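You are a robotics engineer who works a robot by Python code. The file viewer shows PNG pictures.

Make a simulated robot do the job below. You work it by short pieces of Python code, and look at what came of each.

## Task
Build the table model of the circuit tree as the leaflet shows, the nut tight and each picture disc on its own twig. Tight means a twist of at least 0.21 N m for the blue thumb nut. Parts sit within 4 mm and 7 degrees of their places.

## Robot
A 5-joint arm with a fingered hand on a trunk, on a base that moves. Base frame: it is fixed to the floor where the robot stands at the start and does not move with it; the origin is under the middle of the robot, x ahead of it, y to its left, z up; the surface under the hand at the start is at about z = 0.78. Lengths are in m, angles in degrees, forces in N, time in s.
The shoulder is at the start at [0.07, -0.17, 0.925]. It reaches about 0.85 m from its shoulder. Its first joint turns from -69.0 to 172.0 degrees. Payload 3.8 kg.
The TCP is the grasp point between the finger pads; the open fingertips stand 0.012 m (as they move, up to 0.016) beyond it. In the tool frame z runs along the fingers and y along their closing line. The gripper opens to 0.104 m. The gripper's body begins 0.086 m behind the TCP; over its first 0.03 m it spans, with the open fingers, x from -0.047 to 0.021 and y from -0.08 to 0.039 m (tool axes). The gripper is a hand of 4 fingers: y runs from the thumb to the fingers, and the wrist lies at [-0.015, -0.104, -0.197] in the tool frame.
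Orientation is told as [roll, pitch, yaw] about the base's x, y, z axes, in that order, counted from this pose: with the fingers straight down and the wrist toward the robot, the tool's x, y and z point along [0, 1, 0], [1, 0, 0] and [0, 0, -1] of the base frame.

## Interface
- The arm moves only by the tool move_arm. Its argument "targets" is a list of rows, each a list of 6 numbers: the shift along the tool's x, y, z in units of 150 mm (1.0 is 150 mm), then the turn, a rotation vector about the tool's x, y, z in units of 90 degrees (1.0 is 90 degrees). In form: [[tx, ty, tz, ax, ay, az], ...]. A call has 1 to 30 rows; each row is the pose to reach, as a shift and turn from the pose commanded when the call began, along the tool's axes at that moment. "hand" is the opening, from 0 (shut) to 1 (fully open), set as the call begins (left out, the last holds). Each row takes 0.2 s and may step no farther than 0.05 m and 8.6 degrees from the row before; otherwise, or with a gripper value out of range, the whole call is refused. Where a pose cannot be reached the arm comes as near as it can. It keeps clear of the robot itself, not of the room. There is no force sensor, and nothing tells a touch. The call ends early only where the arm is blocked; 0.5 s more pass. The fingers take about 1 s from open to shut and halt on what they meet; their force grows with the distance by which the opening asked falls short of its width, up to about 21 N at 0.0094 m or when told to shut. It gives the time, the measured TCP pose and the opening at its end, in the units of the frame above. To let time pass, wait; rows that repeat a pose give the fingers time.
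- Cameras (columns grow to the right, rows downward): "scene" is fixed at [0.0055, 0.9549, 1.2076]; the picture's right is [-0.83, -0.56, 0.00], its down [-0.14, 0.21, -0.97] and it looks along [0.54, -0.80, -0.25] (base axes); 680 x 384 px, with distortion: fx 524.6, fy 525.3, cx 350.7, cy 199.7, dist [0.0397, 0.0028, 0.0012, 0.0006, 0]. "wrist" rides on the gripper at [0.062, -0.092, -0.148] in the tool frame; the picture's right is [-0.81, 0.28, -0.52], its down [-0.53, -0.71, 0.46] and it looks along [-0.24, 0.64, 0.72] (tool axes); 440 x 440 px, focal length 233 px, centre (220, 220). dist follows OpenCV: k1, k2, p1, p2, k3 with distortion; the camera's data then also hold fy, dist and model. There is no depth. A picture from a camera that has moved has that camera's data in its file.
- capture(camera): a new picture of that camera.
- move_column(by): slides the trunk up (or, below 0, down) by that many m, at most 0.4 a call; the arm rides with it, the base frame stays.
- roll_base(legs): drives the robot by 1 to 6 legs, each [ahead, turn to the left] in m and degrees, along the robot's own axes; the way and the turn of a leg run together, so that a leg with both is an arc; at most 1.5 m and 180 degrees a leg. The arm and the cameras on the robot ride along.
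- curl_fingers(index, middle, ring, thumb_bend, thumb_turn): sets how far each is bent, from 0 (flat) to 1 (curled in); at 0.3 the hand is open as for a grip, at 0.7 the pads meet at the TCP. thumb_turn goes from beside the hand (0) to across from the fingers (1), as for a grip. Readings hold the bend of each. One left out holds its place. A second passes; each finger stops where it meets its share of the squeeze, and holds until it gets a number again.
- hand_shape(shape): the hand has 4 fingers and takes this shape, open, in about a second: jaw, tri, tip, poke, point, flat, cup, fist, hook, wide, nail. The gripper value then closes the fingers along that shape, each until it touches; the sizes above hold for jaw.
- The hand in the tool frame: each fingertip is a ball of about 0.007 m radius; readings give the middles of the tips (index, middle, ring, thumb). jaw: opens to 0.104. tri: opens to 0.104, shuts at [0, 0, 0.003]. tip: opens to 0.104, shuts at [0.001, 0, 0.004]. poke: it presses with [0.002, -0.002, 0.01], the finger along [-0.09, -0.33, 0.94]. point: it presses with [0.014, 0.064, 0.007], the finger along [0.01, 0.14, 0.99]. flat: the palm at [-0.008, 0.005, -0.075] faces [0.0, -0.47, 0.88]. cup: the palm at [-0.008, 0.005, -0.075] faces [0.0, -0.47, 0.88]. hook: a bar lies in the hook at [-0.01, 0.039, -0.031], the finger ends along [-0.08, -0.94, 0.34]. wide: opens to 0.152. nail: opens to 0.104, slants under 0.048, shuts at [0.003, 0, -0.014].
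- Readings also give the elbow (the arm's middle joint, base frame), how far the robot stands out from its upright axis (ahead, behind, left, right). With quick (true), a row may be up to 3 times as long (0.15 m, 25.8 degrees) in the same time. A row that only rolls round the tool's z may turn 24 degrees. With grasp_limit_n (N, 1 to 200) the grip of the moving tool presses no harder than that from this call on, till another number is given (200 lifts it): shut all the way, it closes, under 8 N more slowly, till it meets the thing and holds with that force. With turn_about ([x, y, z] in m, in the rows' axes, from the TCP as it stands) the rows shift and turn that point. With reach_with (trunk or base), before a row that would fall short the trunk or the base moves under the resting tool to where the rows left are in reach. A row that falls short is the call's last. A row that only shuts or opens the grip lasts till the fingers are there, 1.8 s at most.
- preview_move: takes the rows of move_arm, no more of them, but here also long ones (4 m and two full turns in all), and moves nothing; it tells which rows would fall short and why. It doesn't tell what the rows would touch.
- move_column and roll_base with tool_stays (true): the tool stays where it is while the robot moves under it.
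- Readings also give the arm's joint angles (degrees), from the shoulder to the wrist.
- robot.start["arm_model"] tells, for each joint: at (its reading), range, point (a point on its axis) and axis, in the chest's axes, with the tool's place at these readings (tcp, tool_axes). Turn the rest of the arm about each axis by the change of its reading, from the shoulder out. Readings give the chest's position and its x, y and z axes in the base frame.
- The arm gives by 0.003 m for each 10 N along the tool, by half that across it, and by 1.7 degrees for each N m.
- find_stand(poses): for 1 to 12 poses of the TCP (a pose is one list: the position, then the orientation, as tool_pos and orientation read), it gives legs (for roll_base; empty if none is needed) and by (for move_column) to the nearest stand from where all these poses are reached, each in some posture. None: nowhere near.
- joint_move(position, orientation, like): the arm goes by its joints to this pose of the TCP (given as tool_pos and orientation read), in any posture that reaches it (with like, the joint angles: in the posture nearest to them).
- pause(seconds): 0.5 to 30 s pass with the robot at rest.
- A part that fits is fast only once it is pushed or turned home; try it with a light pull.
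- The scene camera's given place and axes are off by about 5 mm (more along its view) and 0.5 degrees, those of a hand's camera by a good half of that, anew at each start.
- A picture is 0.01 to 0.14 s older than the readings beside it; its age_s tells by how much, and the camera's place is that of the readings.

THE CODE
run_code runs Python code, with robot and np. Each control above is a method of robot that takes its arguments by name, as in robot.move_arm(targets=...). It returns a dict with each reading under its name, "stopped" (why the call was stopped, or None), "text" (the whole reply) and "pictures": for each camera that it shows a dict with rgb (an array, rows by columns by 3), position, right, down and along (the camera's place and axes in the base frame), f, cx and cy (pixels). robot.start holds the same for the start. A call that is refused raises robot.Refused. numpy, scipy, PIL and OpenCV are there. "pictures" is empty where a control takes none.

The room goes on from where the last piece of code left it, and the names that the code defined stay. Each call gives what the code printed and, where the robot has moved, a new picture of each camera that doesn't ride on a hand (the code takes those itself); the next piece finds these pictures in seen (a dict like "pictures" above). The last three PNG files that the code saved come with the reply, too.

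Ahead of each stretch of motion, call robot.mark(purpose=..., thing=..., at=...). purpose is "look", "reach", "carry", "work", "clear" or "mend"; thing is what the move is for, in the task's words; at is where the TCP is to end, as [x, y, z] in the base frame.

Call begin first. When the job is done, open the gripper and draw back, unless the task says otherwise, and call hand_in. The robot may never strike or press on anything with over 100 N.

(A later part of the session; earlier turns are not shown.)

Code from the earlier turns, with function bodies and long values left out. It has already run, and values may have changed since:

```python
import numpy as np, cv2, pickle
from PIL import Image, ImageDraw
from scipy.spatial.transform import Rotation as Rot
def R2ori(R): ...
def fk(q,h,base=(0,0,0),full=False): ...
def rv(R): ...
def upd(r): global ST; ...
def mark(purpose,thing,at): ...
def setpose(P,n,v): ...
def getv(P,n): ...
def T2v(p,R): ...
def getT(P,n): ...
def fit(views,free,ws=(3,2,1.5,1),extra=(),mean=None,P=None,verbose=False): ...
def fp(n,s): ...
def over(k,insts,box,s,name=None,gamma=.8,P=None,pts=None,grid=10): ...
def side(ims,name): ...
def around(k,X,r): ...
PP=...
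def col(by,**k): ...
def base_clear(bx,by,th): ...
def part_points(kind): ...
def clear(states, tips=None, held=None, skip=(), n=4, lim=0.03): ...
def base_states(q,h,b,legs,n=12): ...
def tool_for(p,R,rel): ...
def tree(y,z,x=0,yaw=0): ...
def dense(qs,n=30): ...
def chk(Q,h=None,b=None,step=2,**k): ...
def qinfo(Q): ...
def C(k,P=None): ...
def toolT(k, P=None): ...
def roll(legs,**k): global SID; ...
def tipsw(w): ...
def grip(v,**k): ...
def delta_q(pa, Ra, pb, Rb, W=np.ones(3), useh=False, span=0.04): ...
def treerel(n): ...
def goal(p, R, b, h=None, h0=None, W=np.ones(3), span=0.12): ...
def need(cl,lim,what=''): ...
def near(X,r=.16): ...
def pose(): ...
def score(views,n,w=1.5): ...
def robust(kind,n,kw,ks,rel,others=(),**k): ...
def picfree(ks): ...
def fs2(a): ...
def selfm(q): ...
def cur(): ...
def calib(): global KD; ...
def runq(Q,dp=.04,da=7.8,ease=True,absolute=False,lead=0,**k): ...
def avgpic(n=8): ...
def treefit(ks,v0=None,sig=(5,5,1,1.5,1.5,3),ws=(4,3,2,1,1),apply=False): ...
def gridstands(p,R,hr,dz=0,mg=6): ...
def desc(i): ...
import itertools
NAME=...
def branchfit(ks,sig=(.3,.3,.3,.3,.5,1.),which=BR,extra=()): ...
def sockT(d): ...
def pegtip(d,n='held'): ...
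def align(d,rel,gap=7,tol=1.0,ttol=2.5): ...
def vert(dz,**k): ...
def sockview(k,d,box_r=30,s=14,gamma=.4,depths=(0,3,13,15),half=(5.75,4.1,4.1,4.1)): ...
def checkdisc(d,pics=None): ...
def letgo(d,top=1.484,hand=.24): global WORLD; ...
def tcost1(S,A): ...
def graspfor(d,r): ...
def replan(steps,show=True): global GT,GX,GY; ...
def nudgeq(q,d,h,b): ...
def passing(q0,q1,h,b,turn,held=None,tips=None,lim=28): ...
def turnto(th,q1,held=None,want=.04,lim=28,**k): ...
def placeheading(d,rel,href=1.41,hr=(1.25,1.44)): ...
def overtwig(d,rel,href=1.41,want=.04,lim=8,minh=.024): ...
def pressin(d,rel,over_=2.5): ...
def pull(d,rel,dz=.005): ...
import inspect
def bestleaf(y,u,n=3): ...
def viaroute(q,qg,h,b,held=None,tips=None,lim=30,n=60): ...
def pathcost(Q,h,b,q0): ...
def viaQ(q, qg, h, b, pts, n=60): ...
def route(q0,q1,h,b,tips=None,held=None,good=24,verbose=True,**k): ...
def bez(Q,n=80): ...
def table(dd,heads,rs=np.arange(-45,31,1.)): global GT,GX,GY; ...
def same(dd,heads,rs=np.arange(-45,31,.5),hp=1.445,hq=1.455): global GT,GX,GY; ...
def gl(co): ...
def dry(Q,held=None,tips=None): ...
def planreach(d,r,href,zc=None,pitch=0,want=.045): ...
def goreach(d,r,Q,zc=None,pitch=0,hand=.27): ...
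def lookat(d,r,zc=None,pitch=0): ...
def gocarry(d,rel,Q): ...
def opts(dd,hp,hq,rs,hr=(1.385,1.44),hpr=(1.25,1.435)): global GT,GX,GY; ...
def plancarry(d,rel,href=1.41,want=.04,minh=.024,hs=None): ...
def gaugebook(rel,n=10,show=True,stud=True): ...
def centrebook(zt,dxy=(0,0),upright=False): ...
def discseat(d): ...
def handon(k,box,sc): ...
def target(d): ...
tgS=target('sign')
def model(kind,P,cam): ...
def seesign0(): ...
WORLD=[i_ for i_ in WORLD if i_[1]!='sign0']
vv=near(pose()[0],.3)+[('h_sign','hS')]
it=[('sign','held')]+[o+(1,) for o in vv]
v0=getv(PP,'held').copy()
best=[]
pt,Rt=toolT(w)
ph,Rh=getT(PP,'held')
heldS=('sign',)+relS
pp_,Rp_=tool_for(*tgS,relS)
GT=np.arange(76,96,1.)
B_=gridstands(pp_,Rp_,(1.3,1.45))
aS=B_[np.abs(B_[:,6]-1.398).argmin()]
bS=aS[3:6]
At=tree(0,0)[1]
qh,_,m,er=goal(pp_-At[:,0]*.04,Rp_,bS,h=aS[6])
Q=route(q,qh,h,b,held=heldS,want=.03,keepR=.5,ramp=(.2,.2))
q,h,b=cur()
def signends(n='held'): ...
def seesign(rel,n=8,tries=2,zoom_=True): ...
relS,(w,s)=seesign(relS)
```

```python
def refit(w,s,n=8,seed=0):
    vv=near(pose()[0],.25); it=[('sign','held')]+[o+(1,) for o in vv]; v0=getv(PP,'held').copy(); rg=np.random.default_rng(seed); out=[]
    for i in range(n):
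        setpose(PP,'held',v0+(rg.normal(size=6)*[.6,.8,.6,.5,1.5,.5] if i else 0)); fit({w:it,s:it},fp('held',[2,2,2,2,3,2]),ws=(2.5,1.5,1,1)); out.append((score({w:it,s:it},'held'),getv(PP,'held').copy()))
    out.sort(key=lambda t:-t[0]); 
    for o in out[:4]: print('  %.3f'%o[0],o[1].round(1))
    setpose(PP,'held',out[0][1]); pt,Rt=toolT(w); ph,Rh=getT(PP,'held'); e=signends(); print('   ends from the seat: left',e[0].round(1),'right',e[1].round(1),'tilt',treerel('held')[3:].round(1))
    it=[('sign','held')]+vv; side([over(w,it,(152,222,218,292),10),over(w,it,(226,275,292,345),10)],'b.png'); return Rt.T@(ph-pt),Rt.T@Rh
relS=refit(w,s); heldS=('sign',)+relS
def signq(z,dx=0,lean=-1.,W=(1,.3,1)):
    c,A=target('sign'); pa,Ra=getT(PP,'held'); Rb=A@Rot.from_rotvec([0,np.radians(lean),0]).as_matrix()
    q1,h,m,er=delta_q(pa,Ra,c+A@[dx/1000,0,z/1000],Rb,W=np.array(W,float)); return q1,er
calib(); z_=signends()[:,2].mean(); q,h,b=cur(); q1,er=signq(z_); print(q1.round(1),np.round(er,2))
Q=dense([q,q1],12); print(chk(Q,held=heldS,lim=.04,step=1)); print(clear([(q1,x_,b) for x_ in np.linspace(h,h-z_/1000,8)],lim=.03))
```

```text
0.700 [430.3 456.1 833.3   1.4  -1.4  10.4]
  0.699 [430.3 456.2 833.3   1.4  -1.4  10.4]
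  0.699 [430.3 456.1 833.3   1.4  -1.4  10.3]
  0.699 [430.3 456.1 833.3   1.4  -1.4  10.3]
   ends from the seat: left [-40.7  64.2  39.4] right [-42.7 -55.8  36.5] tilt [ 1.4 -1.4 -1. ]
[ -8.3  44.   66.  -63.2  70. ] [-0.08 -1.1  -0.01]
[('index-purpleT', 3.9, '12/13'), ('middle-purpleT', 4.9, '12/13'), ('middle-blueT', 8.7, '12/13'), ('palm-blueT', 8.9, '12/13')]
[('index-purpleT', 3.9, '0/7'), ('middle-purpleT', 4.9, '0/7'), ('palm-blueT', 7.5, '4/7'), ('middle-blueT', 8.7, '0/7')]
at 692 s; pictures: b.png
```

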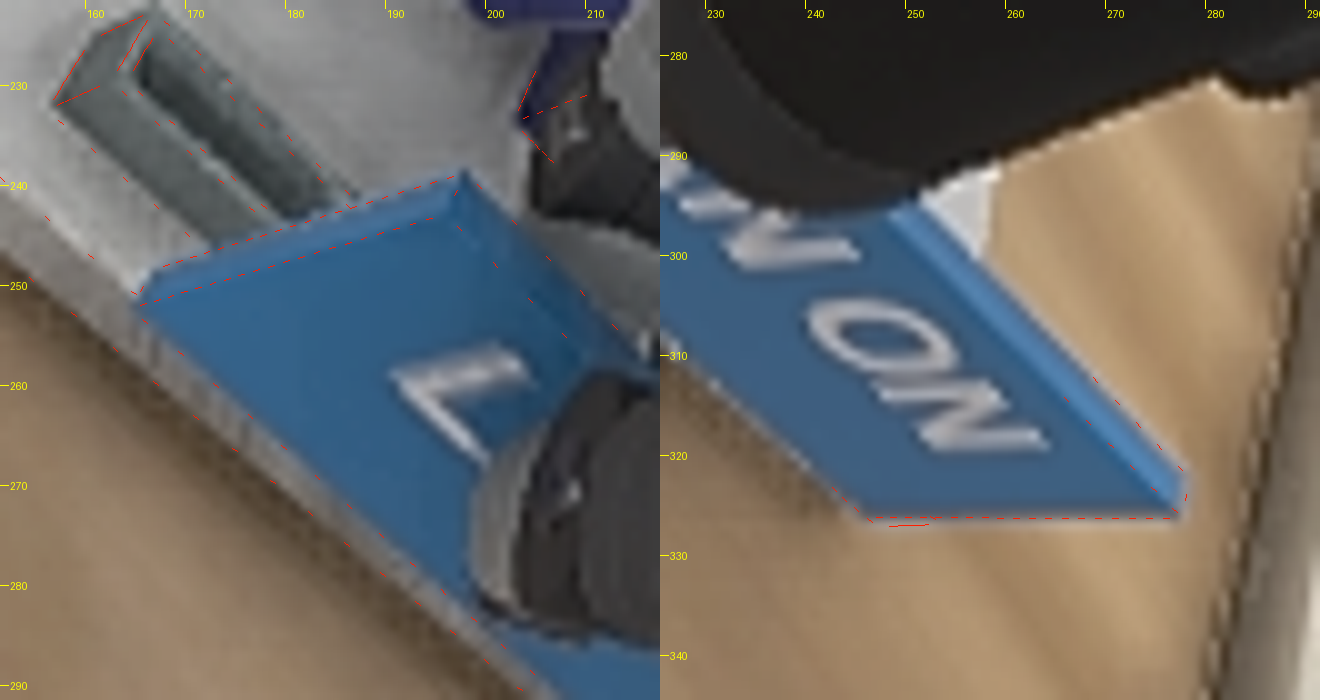

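```python
mark('carry',NAME['sign'],pp_)
col(-(z_-17)/1000); relS,(w,s)=seesign(relS,n=6)
q,h,b=cur(); z_=signends()[:,2].mean(); q1,er=signq(min(z_,15.5)); print(np.round(er,2),'lean',np.degrees(rv(tree(0,0)[1].T@fk(q1,h,b)[1]@fk(q,h,b)[1].T@getT(PP,'held')[1])).round(1))
Q=dense([q,q1],12); need(chk(Q,held=('sign',)+relS,lim=.02,step=1),2)
runq(Q,dp=.014,da=3); relS,(w,s)=seesign(relS)
```

```text
col t 693.2 p [0.4256, 0.487, 0.8441] o [-18.0, -2.5, 13.1] w 0.0 q [-13.8  43.1  76.1 -68.8  75.3] h 1.4105 base [-0.1809, 0.2597, 85.8] stop None
held [430.6 455.9 811.9   1.2  -1.   10.2] score 0.69 tries 1 sd [0.3, 0.3, 0.4, 0.2, 0.4, 0.1] change in hand [-0.   0.2  0.4] [-0.2  0.3 -0.2]
   ends from the seat: left [-40.3  63.9  17.8] right [-42.7 -56.   15.3] tilt [ 1.2 -1.  -1.2] pic [-0.36 -0.63 -0.86 -0.04  0.01  0.02]
[-0.05 -0.75 -0.01] lean [-0.2 -1.7 -0. ]
 [('held-stand', 4.7, '11/13'), ('index-purpleT', 8.2, '12/13'), ('middle-purpleT', 8.4, '12/13'), ('palm-blueT', 8.5, '12/13')]
arm t 694.4 p [0.4654, 0.4923, 0.8415] o [-19.4, -3.0, 14.1] w 0.0 q [ -8.2  43.8  65.6 -62.7  70.1] h 1.4105 base [-0.1809, 0.2597, 85.8] stop None
held [472.  460.1 810.   -0.2  -1.2  11.2] score 0.63 tries 1 sd [0.4, 0.3, 0.4, 0.2, 0.4, 0.2] change in hand [ 0.1 -0.1  0.3] [0.1 0.5 0. ]
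   ends from the seat: left [ 0.2 59.9 14.4] right [ -0.2 -60.1  14.8] tilt [-0.2 -1.2 -0.2] pic [ 0.49 -0.76 -0.38 -0.14  0.03 -0.  ]
at 694 s; pictures: scene, a.png
```

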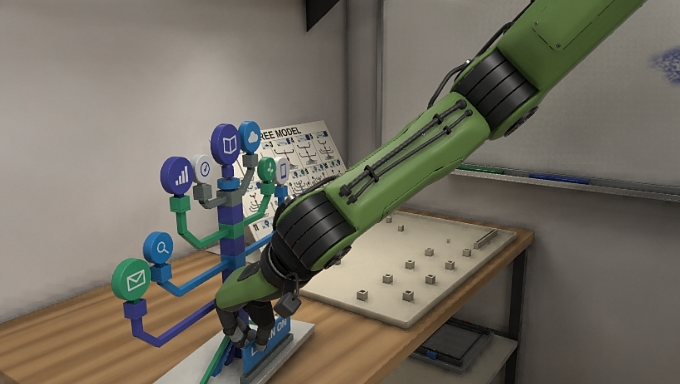

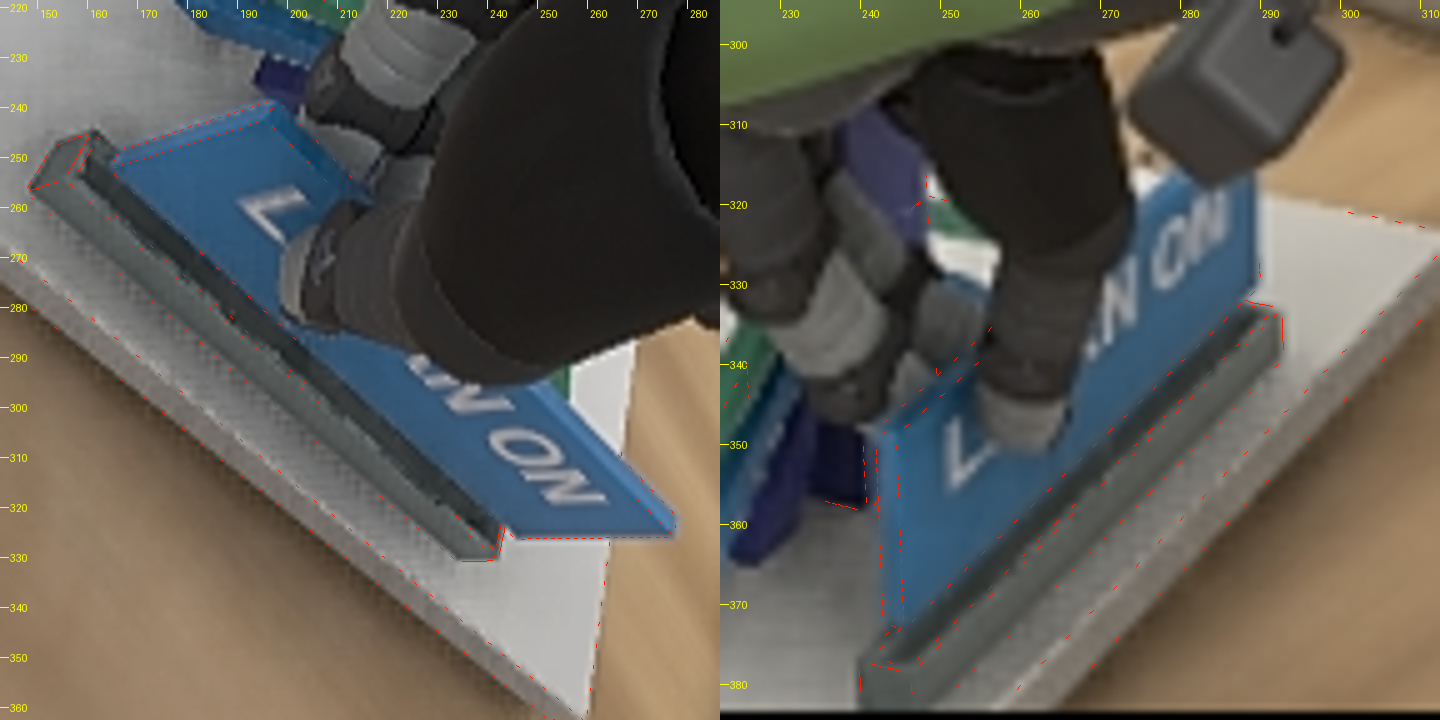

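```python
q,h,b=cur(); need(clear([(q,h-.016,b)],lim=.02),2,'at the seat'); mark('work',NAME['sign'],pose()[0]-[0,0,.016]); z0_=pose()[0][2]
col(-.0175); relS,(w,s)=seesign(relS); print('hand went',round((pose()[0][2]-z0_)*1000,1))
```

```text
at the seat [('index-stand', 7.2, '0/0'), ('middle-purpleT', 9.2, '0/0'), ('thumb-stand', 9.9, '0/0'), ('index-purpleT', 10.3, '0/0')]
col t 695.3 p [0.4653, 0.494, 0.8252] o [-19.5, -3.3, 14.1] w 0.0 q [ -8.5  44.1  66.4 -63.2  70.4] h 1.3927 base [-0.1809, 0.2597, 85.8] stop None
held [472.8 460.1 794.6  -0.   -2.   11.3] score 0.52 tries 1 sd [0.6, 0.5, 0.5, 0.3, 0.8, 0.2] change in hand [-0.1  0.3  0. ] [ 0.2 -0.6  0. ]
   ends from the seat: left [ 0.9 59.7 -0.8] right [  0.7 -60.3  -0.8] tilt [-0.  -2.  -0.1] pic [-0.53 -1.69 -0.58 -0.06 -0.06  0.05]
hand went -15.2
at 695 s; pictures: scene, a.png
```

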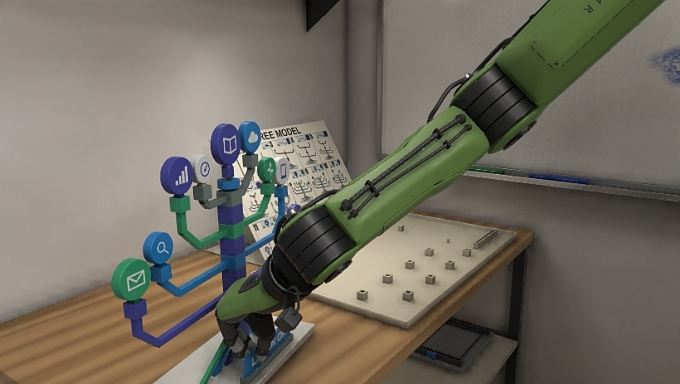

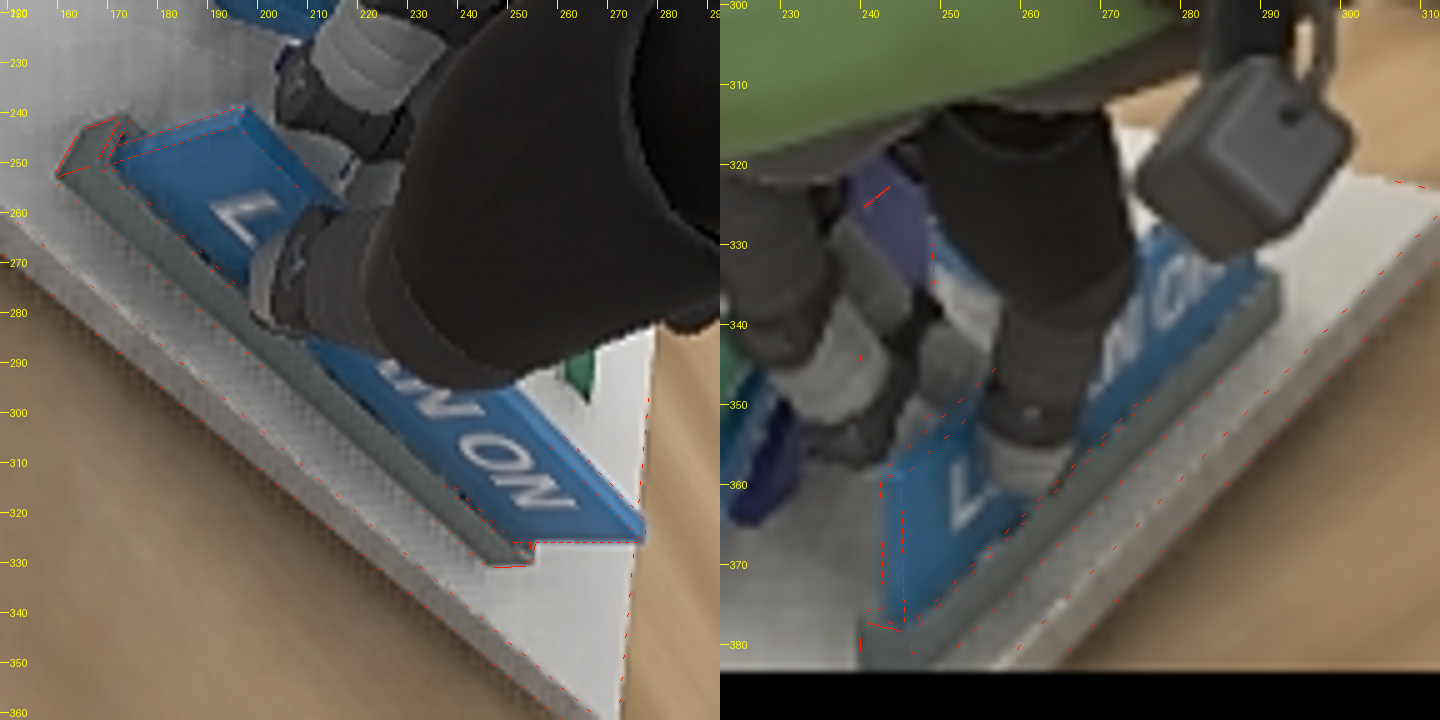

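```python
setpose(PP,'signT',T2v(*tree(0,.0005,x=PP['slot.x']/1000))); WORLD=[i_ for i_ in WORLD if i_[1]!='signT']+[('sign','signT')]
q,h,b=cur(); pt,Rt=pose(); tp=tipsw(.015)
print(clear([(q,x_,b) for x_ in np.linspace(h,h+.028,8)],tips=tp,lim=.02,n=6))
def retreat(q,h,b,pts):
    p,R=fk(q,h,b); return dense([q]+[nudgeq(q,At@np.array(d_),h,b) for d_ in pts],40)
Qr=retreat(q,h+.028,b,[(-.02,0,.006),(-.07,-.005,.03),(-.13,-.03,.085)])
print(chk(Qr,h+.028,b,tips=tp,lim=.03,step=1),qinfo(Qr),selfm(np.array(Qr)).min())
for x_ in Qr[::20]: print(x_.round(),fk(x_,h+.028,b)[0].round(3),R2ori(fk(x_,h+.028,b)[1]).round())
print(clear([(Qr[-1],h+.028,b)],tips=tipsw(.1),lim=.15,n=5))
```

```text
[('middle-purpleT', -1.2, '7/7'), ('index-purpleT', 0.8, '7/7'), ('thumb-signT', 5.2, '0/7'), ('index-signT', 7.5, '0/7'), ('palm-blueT', 8.0, '4/7'), ('middle-signT', 8.0, '0/7')]
[('middle-purpleT', -1.2, '0/121'), ('index-purpleT', 0.8, '0/121'), ('ring-purpleT', 8.4, '0/121'), ('palm-blueT', 8.5, '0/121')] margin [37.0, 67.0, 35.0, 20.0, 102.0] jump 0.4 45.16517568225197
[ -8.  44.  66. -63.  70.] [0.467 0.494 0.854] [-19.  -3.  14.]
[-12.  44.  74. -69.  70.] [0.444 0.49  0.861] [-21.  -2.  16.]
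[-15.  44.  81. -74.  70.] [0.421 0.484 0.872] [-23.  -2.  17.]
[-18.  45.  88. -79.  70.] [0.399 0.476 0.884] [-25.  -1.  19.]
[-22.  46.  95. -85.  69.] [0.379 0.465 0.899] [-28.  -0.  21.]
[-25.  47. 102. -90.  69.] [0.362 0.453 0.918] [-30.   0.  23.]
[-29.  49. 109. -95.  69.] [0.345 0.439 0.939] [-33.   1.  25.]
[('middle-blueT', 101.4, '0/0'), ('middle-sCT', 101.5, '0/0'), ('middle-greenT', 101.8, '0/0'), ('middle-sAT', 102.1, '0/0'), ('middle-sBT', 103.8, '0/0')]
at 695 s; pictures: none, as the robot has not moved
```

```python
def retq(pts,W=(1,1,1)):
    V=[q]
    for d_,pit in pts:
        Rb=At@Rot.from_rotvec([0,np.radians(pit),0]).as_matrix()@At.T@Rt
        V.append(delta_q(pt,Rt,pt+At@np.array(d_),Rb,W=np.array(W,float))[0])
    return dense(V,20)
res=[]
for up in (.008,.014,.02):
  for pit in (0,-4,-8):
    for yy in (.03,.045):
        Qr=retq([((-.001,yy*.5,up*.5),pit*.5),((-.003,yy,up),pit),((-.035,yy+.008,up+.02),pit),((-.13,yy-.02,.10),pit)],W=(.3,1,1))
        cl=chk(Qr,tips=tp,lim=.02,step=2); res.append((cl[0][1],up,pit,yy,cl[:3],Qr))
res.sort(key=lambda t:-t[0])
for t_ in res[:6]: print(t_[:5])
Qr=res[0][5]; print(qinfo(Qr))
for x_ in Qr[::10]: print(x_.round(),(At.T@(fk(x_,h,b)[0]-fk(q,h,b)[0])*1000).round(),R2ori(fk(x_,h,b)[1]).round())
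```

```text
(5.2, 0.008, -4, 0.03, [('thumb-signT', 5.2, '0/41'), ('middle-signT', 5.3, '3/41'), ('middle-purpleT', 5.7, '1/41')])
(5.2, 0.008, -4, 0.045, [('thumb-signT', 5.2, '0/41'), ('middle-purpleT', 5.5, '1/41'), ('middle-signT', 6.2, '2/41')])
(5.2, 0.008, -8, 0.045, [('thumb-signT', 5.2, '0/41'), ('middle-purpleT', 5.8, '1/41'), ('middle-signT', 6.8, '2/41')])
(5.2, 0.014, -8, 0.03, [('thumb-signT', 5.2, '0/41'), ('middle-purpleT', 5.5, '2/41'), ('index-signT', 6.5, '3/41')])
(5.2, 0.014, -8, 0.045, [('thumb-signT', 5.2, '0/41'), ('middle-purpleT', 5.5, '1/41'), ('index-signT', 7.0, '1/41')])
(5.1, 0.014, -4, 0.03, [('middle-purpleT', 5.1, '1/41'), ('thumb-signT', 5.2, '0/41'), ('index-signT', 6.7, '2/41')])
margin [39.0, 67.0, 32.0, 19.0, 86.0] jump 0.6
[ -8.  44.  66. -63.  70.] [0. 0. 0.] [-19.  -3.  14.]
[ -8.  44.  72. -65.  73.] [-11.  43.  16.] [-14.  -4.  14.]
[-10.  44.  78. -70.  74.] [-29.  39.  25.] [-16.  -4.  14.]
[-13.  45.  84. -75.  76.] [-46.  38.  35.] [-16.  -4.  14.]
[-15.  45.  90. -79.  78.] [-63.  37.  47.] [-17.  -4.  14.]
[-18.  46.  95. -84.  79.] [-80.  33.  59.] [-17.  -5.  14.]
[-21.  47. 101. -88.  81.] [-96.  27.  72.] [-18.  -5.  14.]
[-24.  48. 107. -92.  83.] [-113.   19.   86.] [-18.  -6.  14.]
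[-27.  49. 112. -96.  86.] [-130.   10.  100.] [-19.  -6.  14.]
at 695 s; pictures: none, as the robot has not moved
```

```python
mark('clear',NAME['sign'],pt+At@np.array([-.13,.025,.10])); grip(.145)
q,h,b=cur(); pt,Rt=pose(); up,pit,yy=.008,-7,.045
Qr=retq([((-.001,yy*.5,up*.5),pit*.5),((-.003,yy,up),pit),((-.035,yy+.008,up+.02),pit),((-.13,yy-.02,.10),pit)],W=(.3,1,1))
need(chk(Qr,tips=ST['fingertips'],lim=.02,step=1),2.5,qinfo(Qr))
runq(Qr,dp=.018,da=5)
```

```text
arm t 696.5 p [0.4654, 0.4921, 0.8241] o [-19.5, -3.2, 14.1] w 0.0146 q [ -8.5  44.   66.1 -62.9  70.4] h 1.3927 base [-0.1809, 0.2597, 85.8] stop None
   tips [[0.0087, 0.015, 0.0045], [-0.009, 0.0146, 0.0035], [-0.0003, -0.0159, 0.0029]]
margin [41.0, 66.0, 32.0, 20.0, 86.0] jump 0.6 [('thumb-signT', 5.2, '0/81'), ('middle-signT', 5.9, '4/81'), ('middle-purpleT', 6.3, '3/81'), ('index-signT', 6.9, '2/81')]
arm t 699.5 p [0.3331, 0.4917, 0.9239] o [-16.3, -6.2, 13.9] w 0.0147 q [-25.6  48.7 111.9 -94.5  86.1] h 1.3927 base [-0.1809, 0.2597, 85.8] stop None
at 700 s; pictures: scene
```

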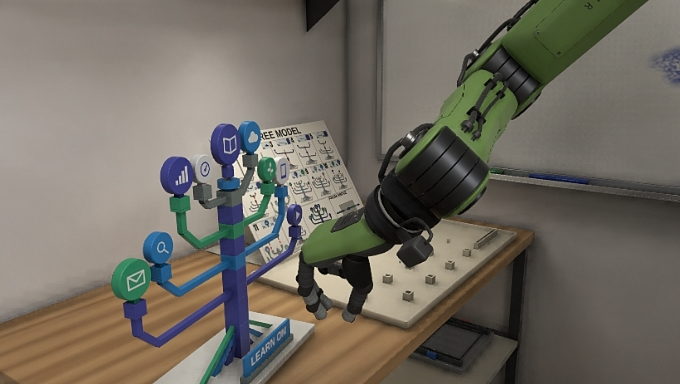

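```python
w,s=avgpic(10); names=[i_ for i_ in WORLD if i_[1].endswith('T') or i_[1]=='stand']; print(names)
pf=picfree([w]); fit({w:names},pf,ws=(3,2,1),mean={a_:0 for a_ in pf}); print('pic',np.round([PP[a_] for a_ in pf],2))
print('stand',treefit([s],apply=False))
for kind,n_ in names:
    if n_=='stand': continue
    v0=getv(PP,n_).copy(); it=[(kind,n_)]+[o+(1,) for o in names if o[1]!=n_]; d_=n_[:-1]
    fit({w:it,s:it},fp(n_,[1,1,1.5,1.5,1.5,2] if kind!='nut' else [1,1,1.5,1,1,.01]),ws=(2,1,1))
    if kind.startswith('d_') or kind=='sign':
        p_,R_=target(d_); a_,A_=getT(PP,n_); print('%-7s off'%d_,(R_.T@(a_-p_)*1000).round(1),np.degrees(rv(R_.T@A_)).round(1))
    else: print('%-7s at '%d_,treerel(n_).round(1))
    setpose(PP,n_,v0)
over(s,[],(100,110,330,384),4).save('a.png'); Image.fromarray(C(w)['rgb'].astype(np.uint8)).resize((880,880),Image.LANCZOS).save('b.png')
```

```text
[('stand', 'stand'), ('root', 'rootT'), ('spT', 'sTT'), ('purple', 'purpleT'), ('spS', 'sAT'), ('blue', 'blueT'), ('spS', 'sCT'), ('green', 'greenT'), ('spS', 'sBT'), ('gray', 'grayT'), ('nut', 'nutT'), ('d_mail', 'mailT'), ('d_play', 'playT'), ('d_phone', 'phoneT'), ('d_search', 'searchT'), ('d_chart', 'chartT'), ('d_person', 'personT'), ('d_clock', 'clockT'), ('d_cloud', 'cloudT'), ('d_book', 'bookT'), ('sign', 'signT')]
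pic [-0.2  -1.54 -2.07  0.05  0.03 -0.  ]
tree [521.27 470.   793.87   0.02   0.06  11.49] moved from start [ 6.73 -2.6   0.11  0.02  0.06 -3.61] score 0.64
stand (array([521.2668, 469.999 , 793.8724,   0.0201,   0.0647,  11.4917]), np.float64(0.6423185352616283))
root    at  [ 0.3  0.2  0.8  0.2 -0.5  0.7]
sT      at  [-0.1  0.1 49.9 -0.  -0.2  0.2]
purple  at  [-0.   0.  90.7 -0.   0.2  0.3]
sA      at  [  0.2   0.2 110.9   0.1  -0.4   0.5]
blue    at  [ -0.1   0.  135.4  -0.   -0.1   0.4]
sC      at  [  0.   -0.1 155.8   0.1   0.2   0.3]
green   at  [ -0.4   0.1 180.5   0.1   0.1  -0.2]
sB      at  [ -0.4   0.2 200.9   0.    0.5  -1. ]
gray    at  [   0.2   -0.4  225.4    0.    -0.  -180. ]
nut     at  [ -0.    0.1 249.4  -0.1  -0.1   0. ]
mail    off [-0.4 -0.2  0.8] [ 0.1 -1.1 -0.3]
play    off [-0.2 -0.1  0.8] [ 0.1 -0.6  1.2]
phone   off [1.  0.  0.6] [ 0.5 -0.1 -1.5]
search  off [-0.7 -0.1  0.5] [ 0.3 -0.8  2.1]
chart   off [-0.6  0.4  0.2] [-0.2 -0.7  1.7]
person  off [ 0.8 -0.   0.9] [-0.1 -0.5  0.2]
clock   off [ 0.  -0.1  0.7] [-0.4  1.   1. ]
cloud   off [ 0.1 -0.1  0.7] [ 0.4 -0.3  2.1]
book    off [-0.7  0.7 -0. ] [-0.3 -0.2  0.9]
sign    off [ 0.4  0.4 -0.4] [ 0.3 -0.2  0.1]
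at 700 s; pictures: a.png, b.png
```

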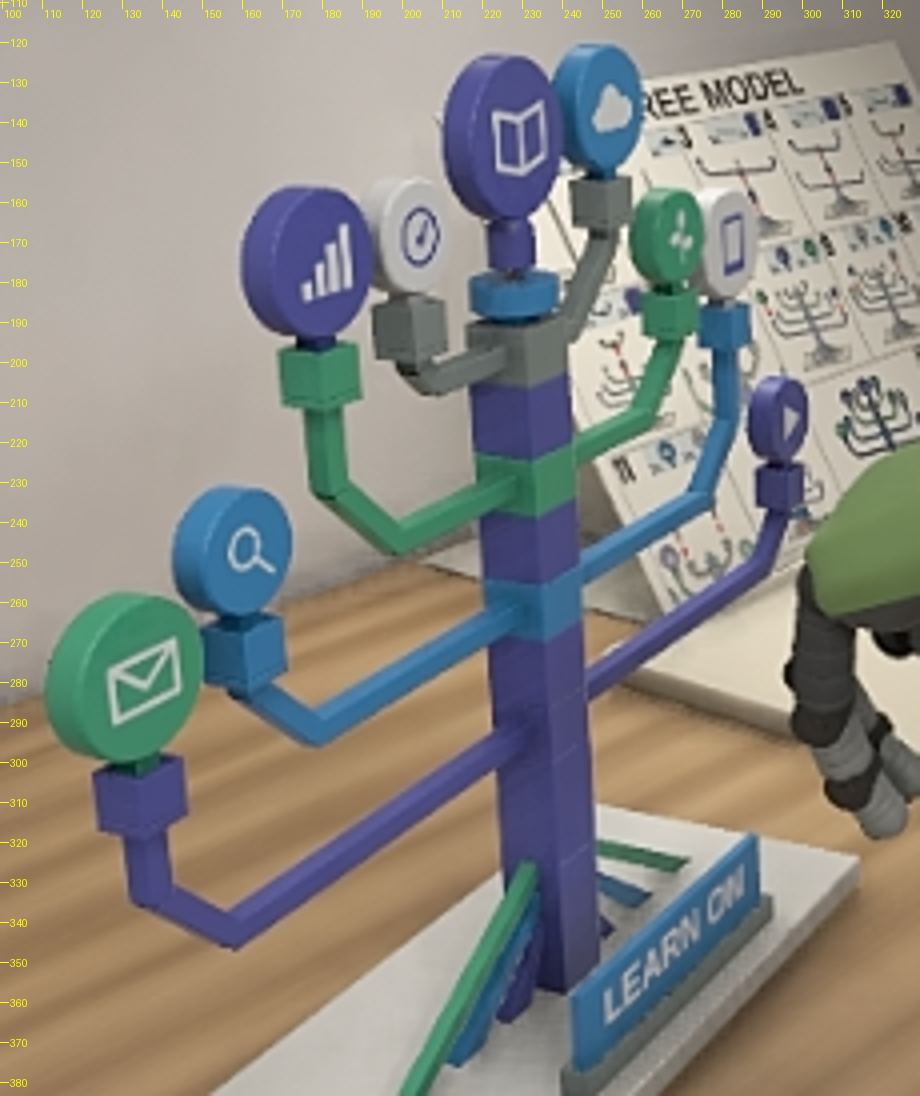

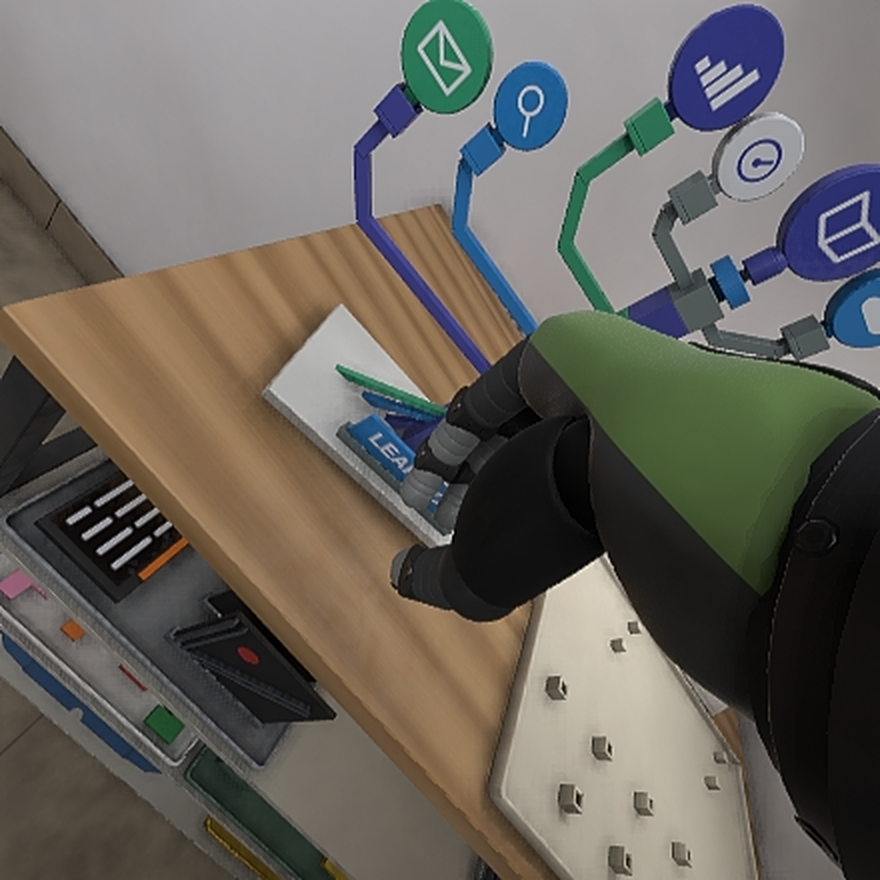

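```python
q,h,b=cur(); q1=nudgeq(q,np.array([-.04,-.04,.04]),h,b); Q=dense([q,q1],12)
need(chk(Q,tips=tipsw(.104),lim=.15,step=1),40,qinfo(Q)); assert selfm(np.array(Q)).min()>5
mark('clear','circuit tree',fk(q1,h,b)[0]); runq(Q,dp=.02,da=4,hand=1.)
w,s=avgpic(6); print(ST['width'],treefit([s],apply=False)[0].round(1))
```

```text
margin [32.0, 72.0, 17.0, 11.0, 86.0] jump 1.2 [('middle-blueT', 107.3, '0/13'), ('middle-sAT', 107.4, '0/13'), ('middle-sCT', 108.9, '0/13'), ('index-blueT', 109.0, '0/13')]
arm t 700.9 p [0.2929, 0.4513, 0.9642] o [-22.5, -5.7, 20.2] w 0.0972 q [ -33.8   52.7  126.6 -104.7   85.2] h 1.3927 base [-0.1809, 0.2597, 85.8] stop None
tree [521.28 469.99 793.86   0.02   0.07  11.49] moved from start [ 6.74 -2.6   0.09  0.02  0.07 -3.61] score 0.64
0.0972 [521.3 470.  793.9   0.    0.1  11.5]
at 705 s; pictures: scene
```

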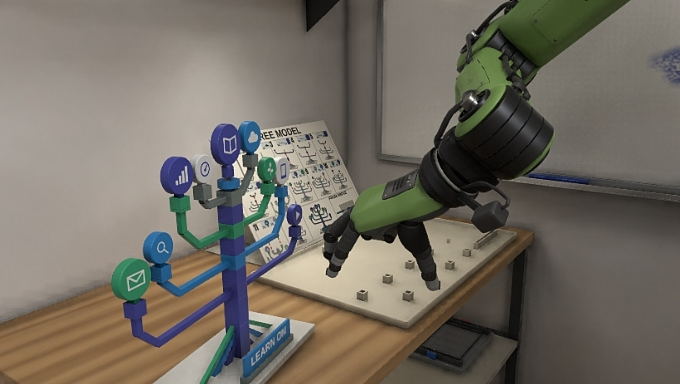

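Request:
hand_in()

```text
Handed in.
```

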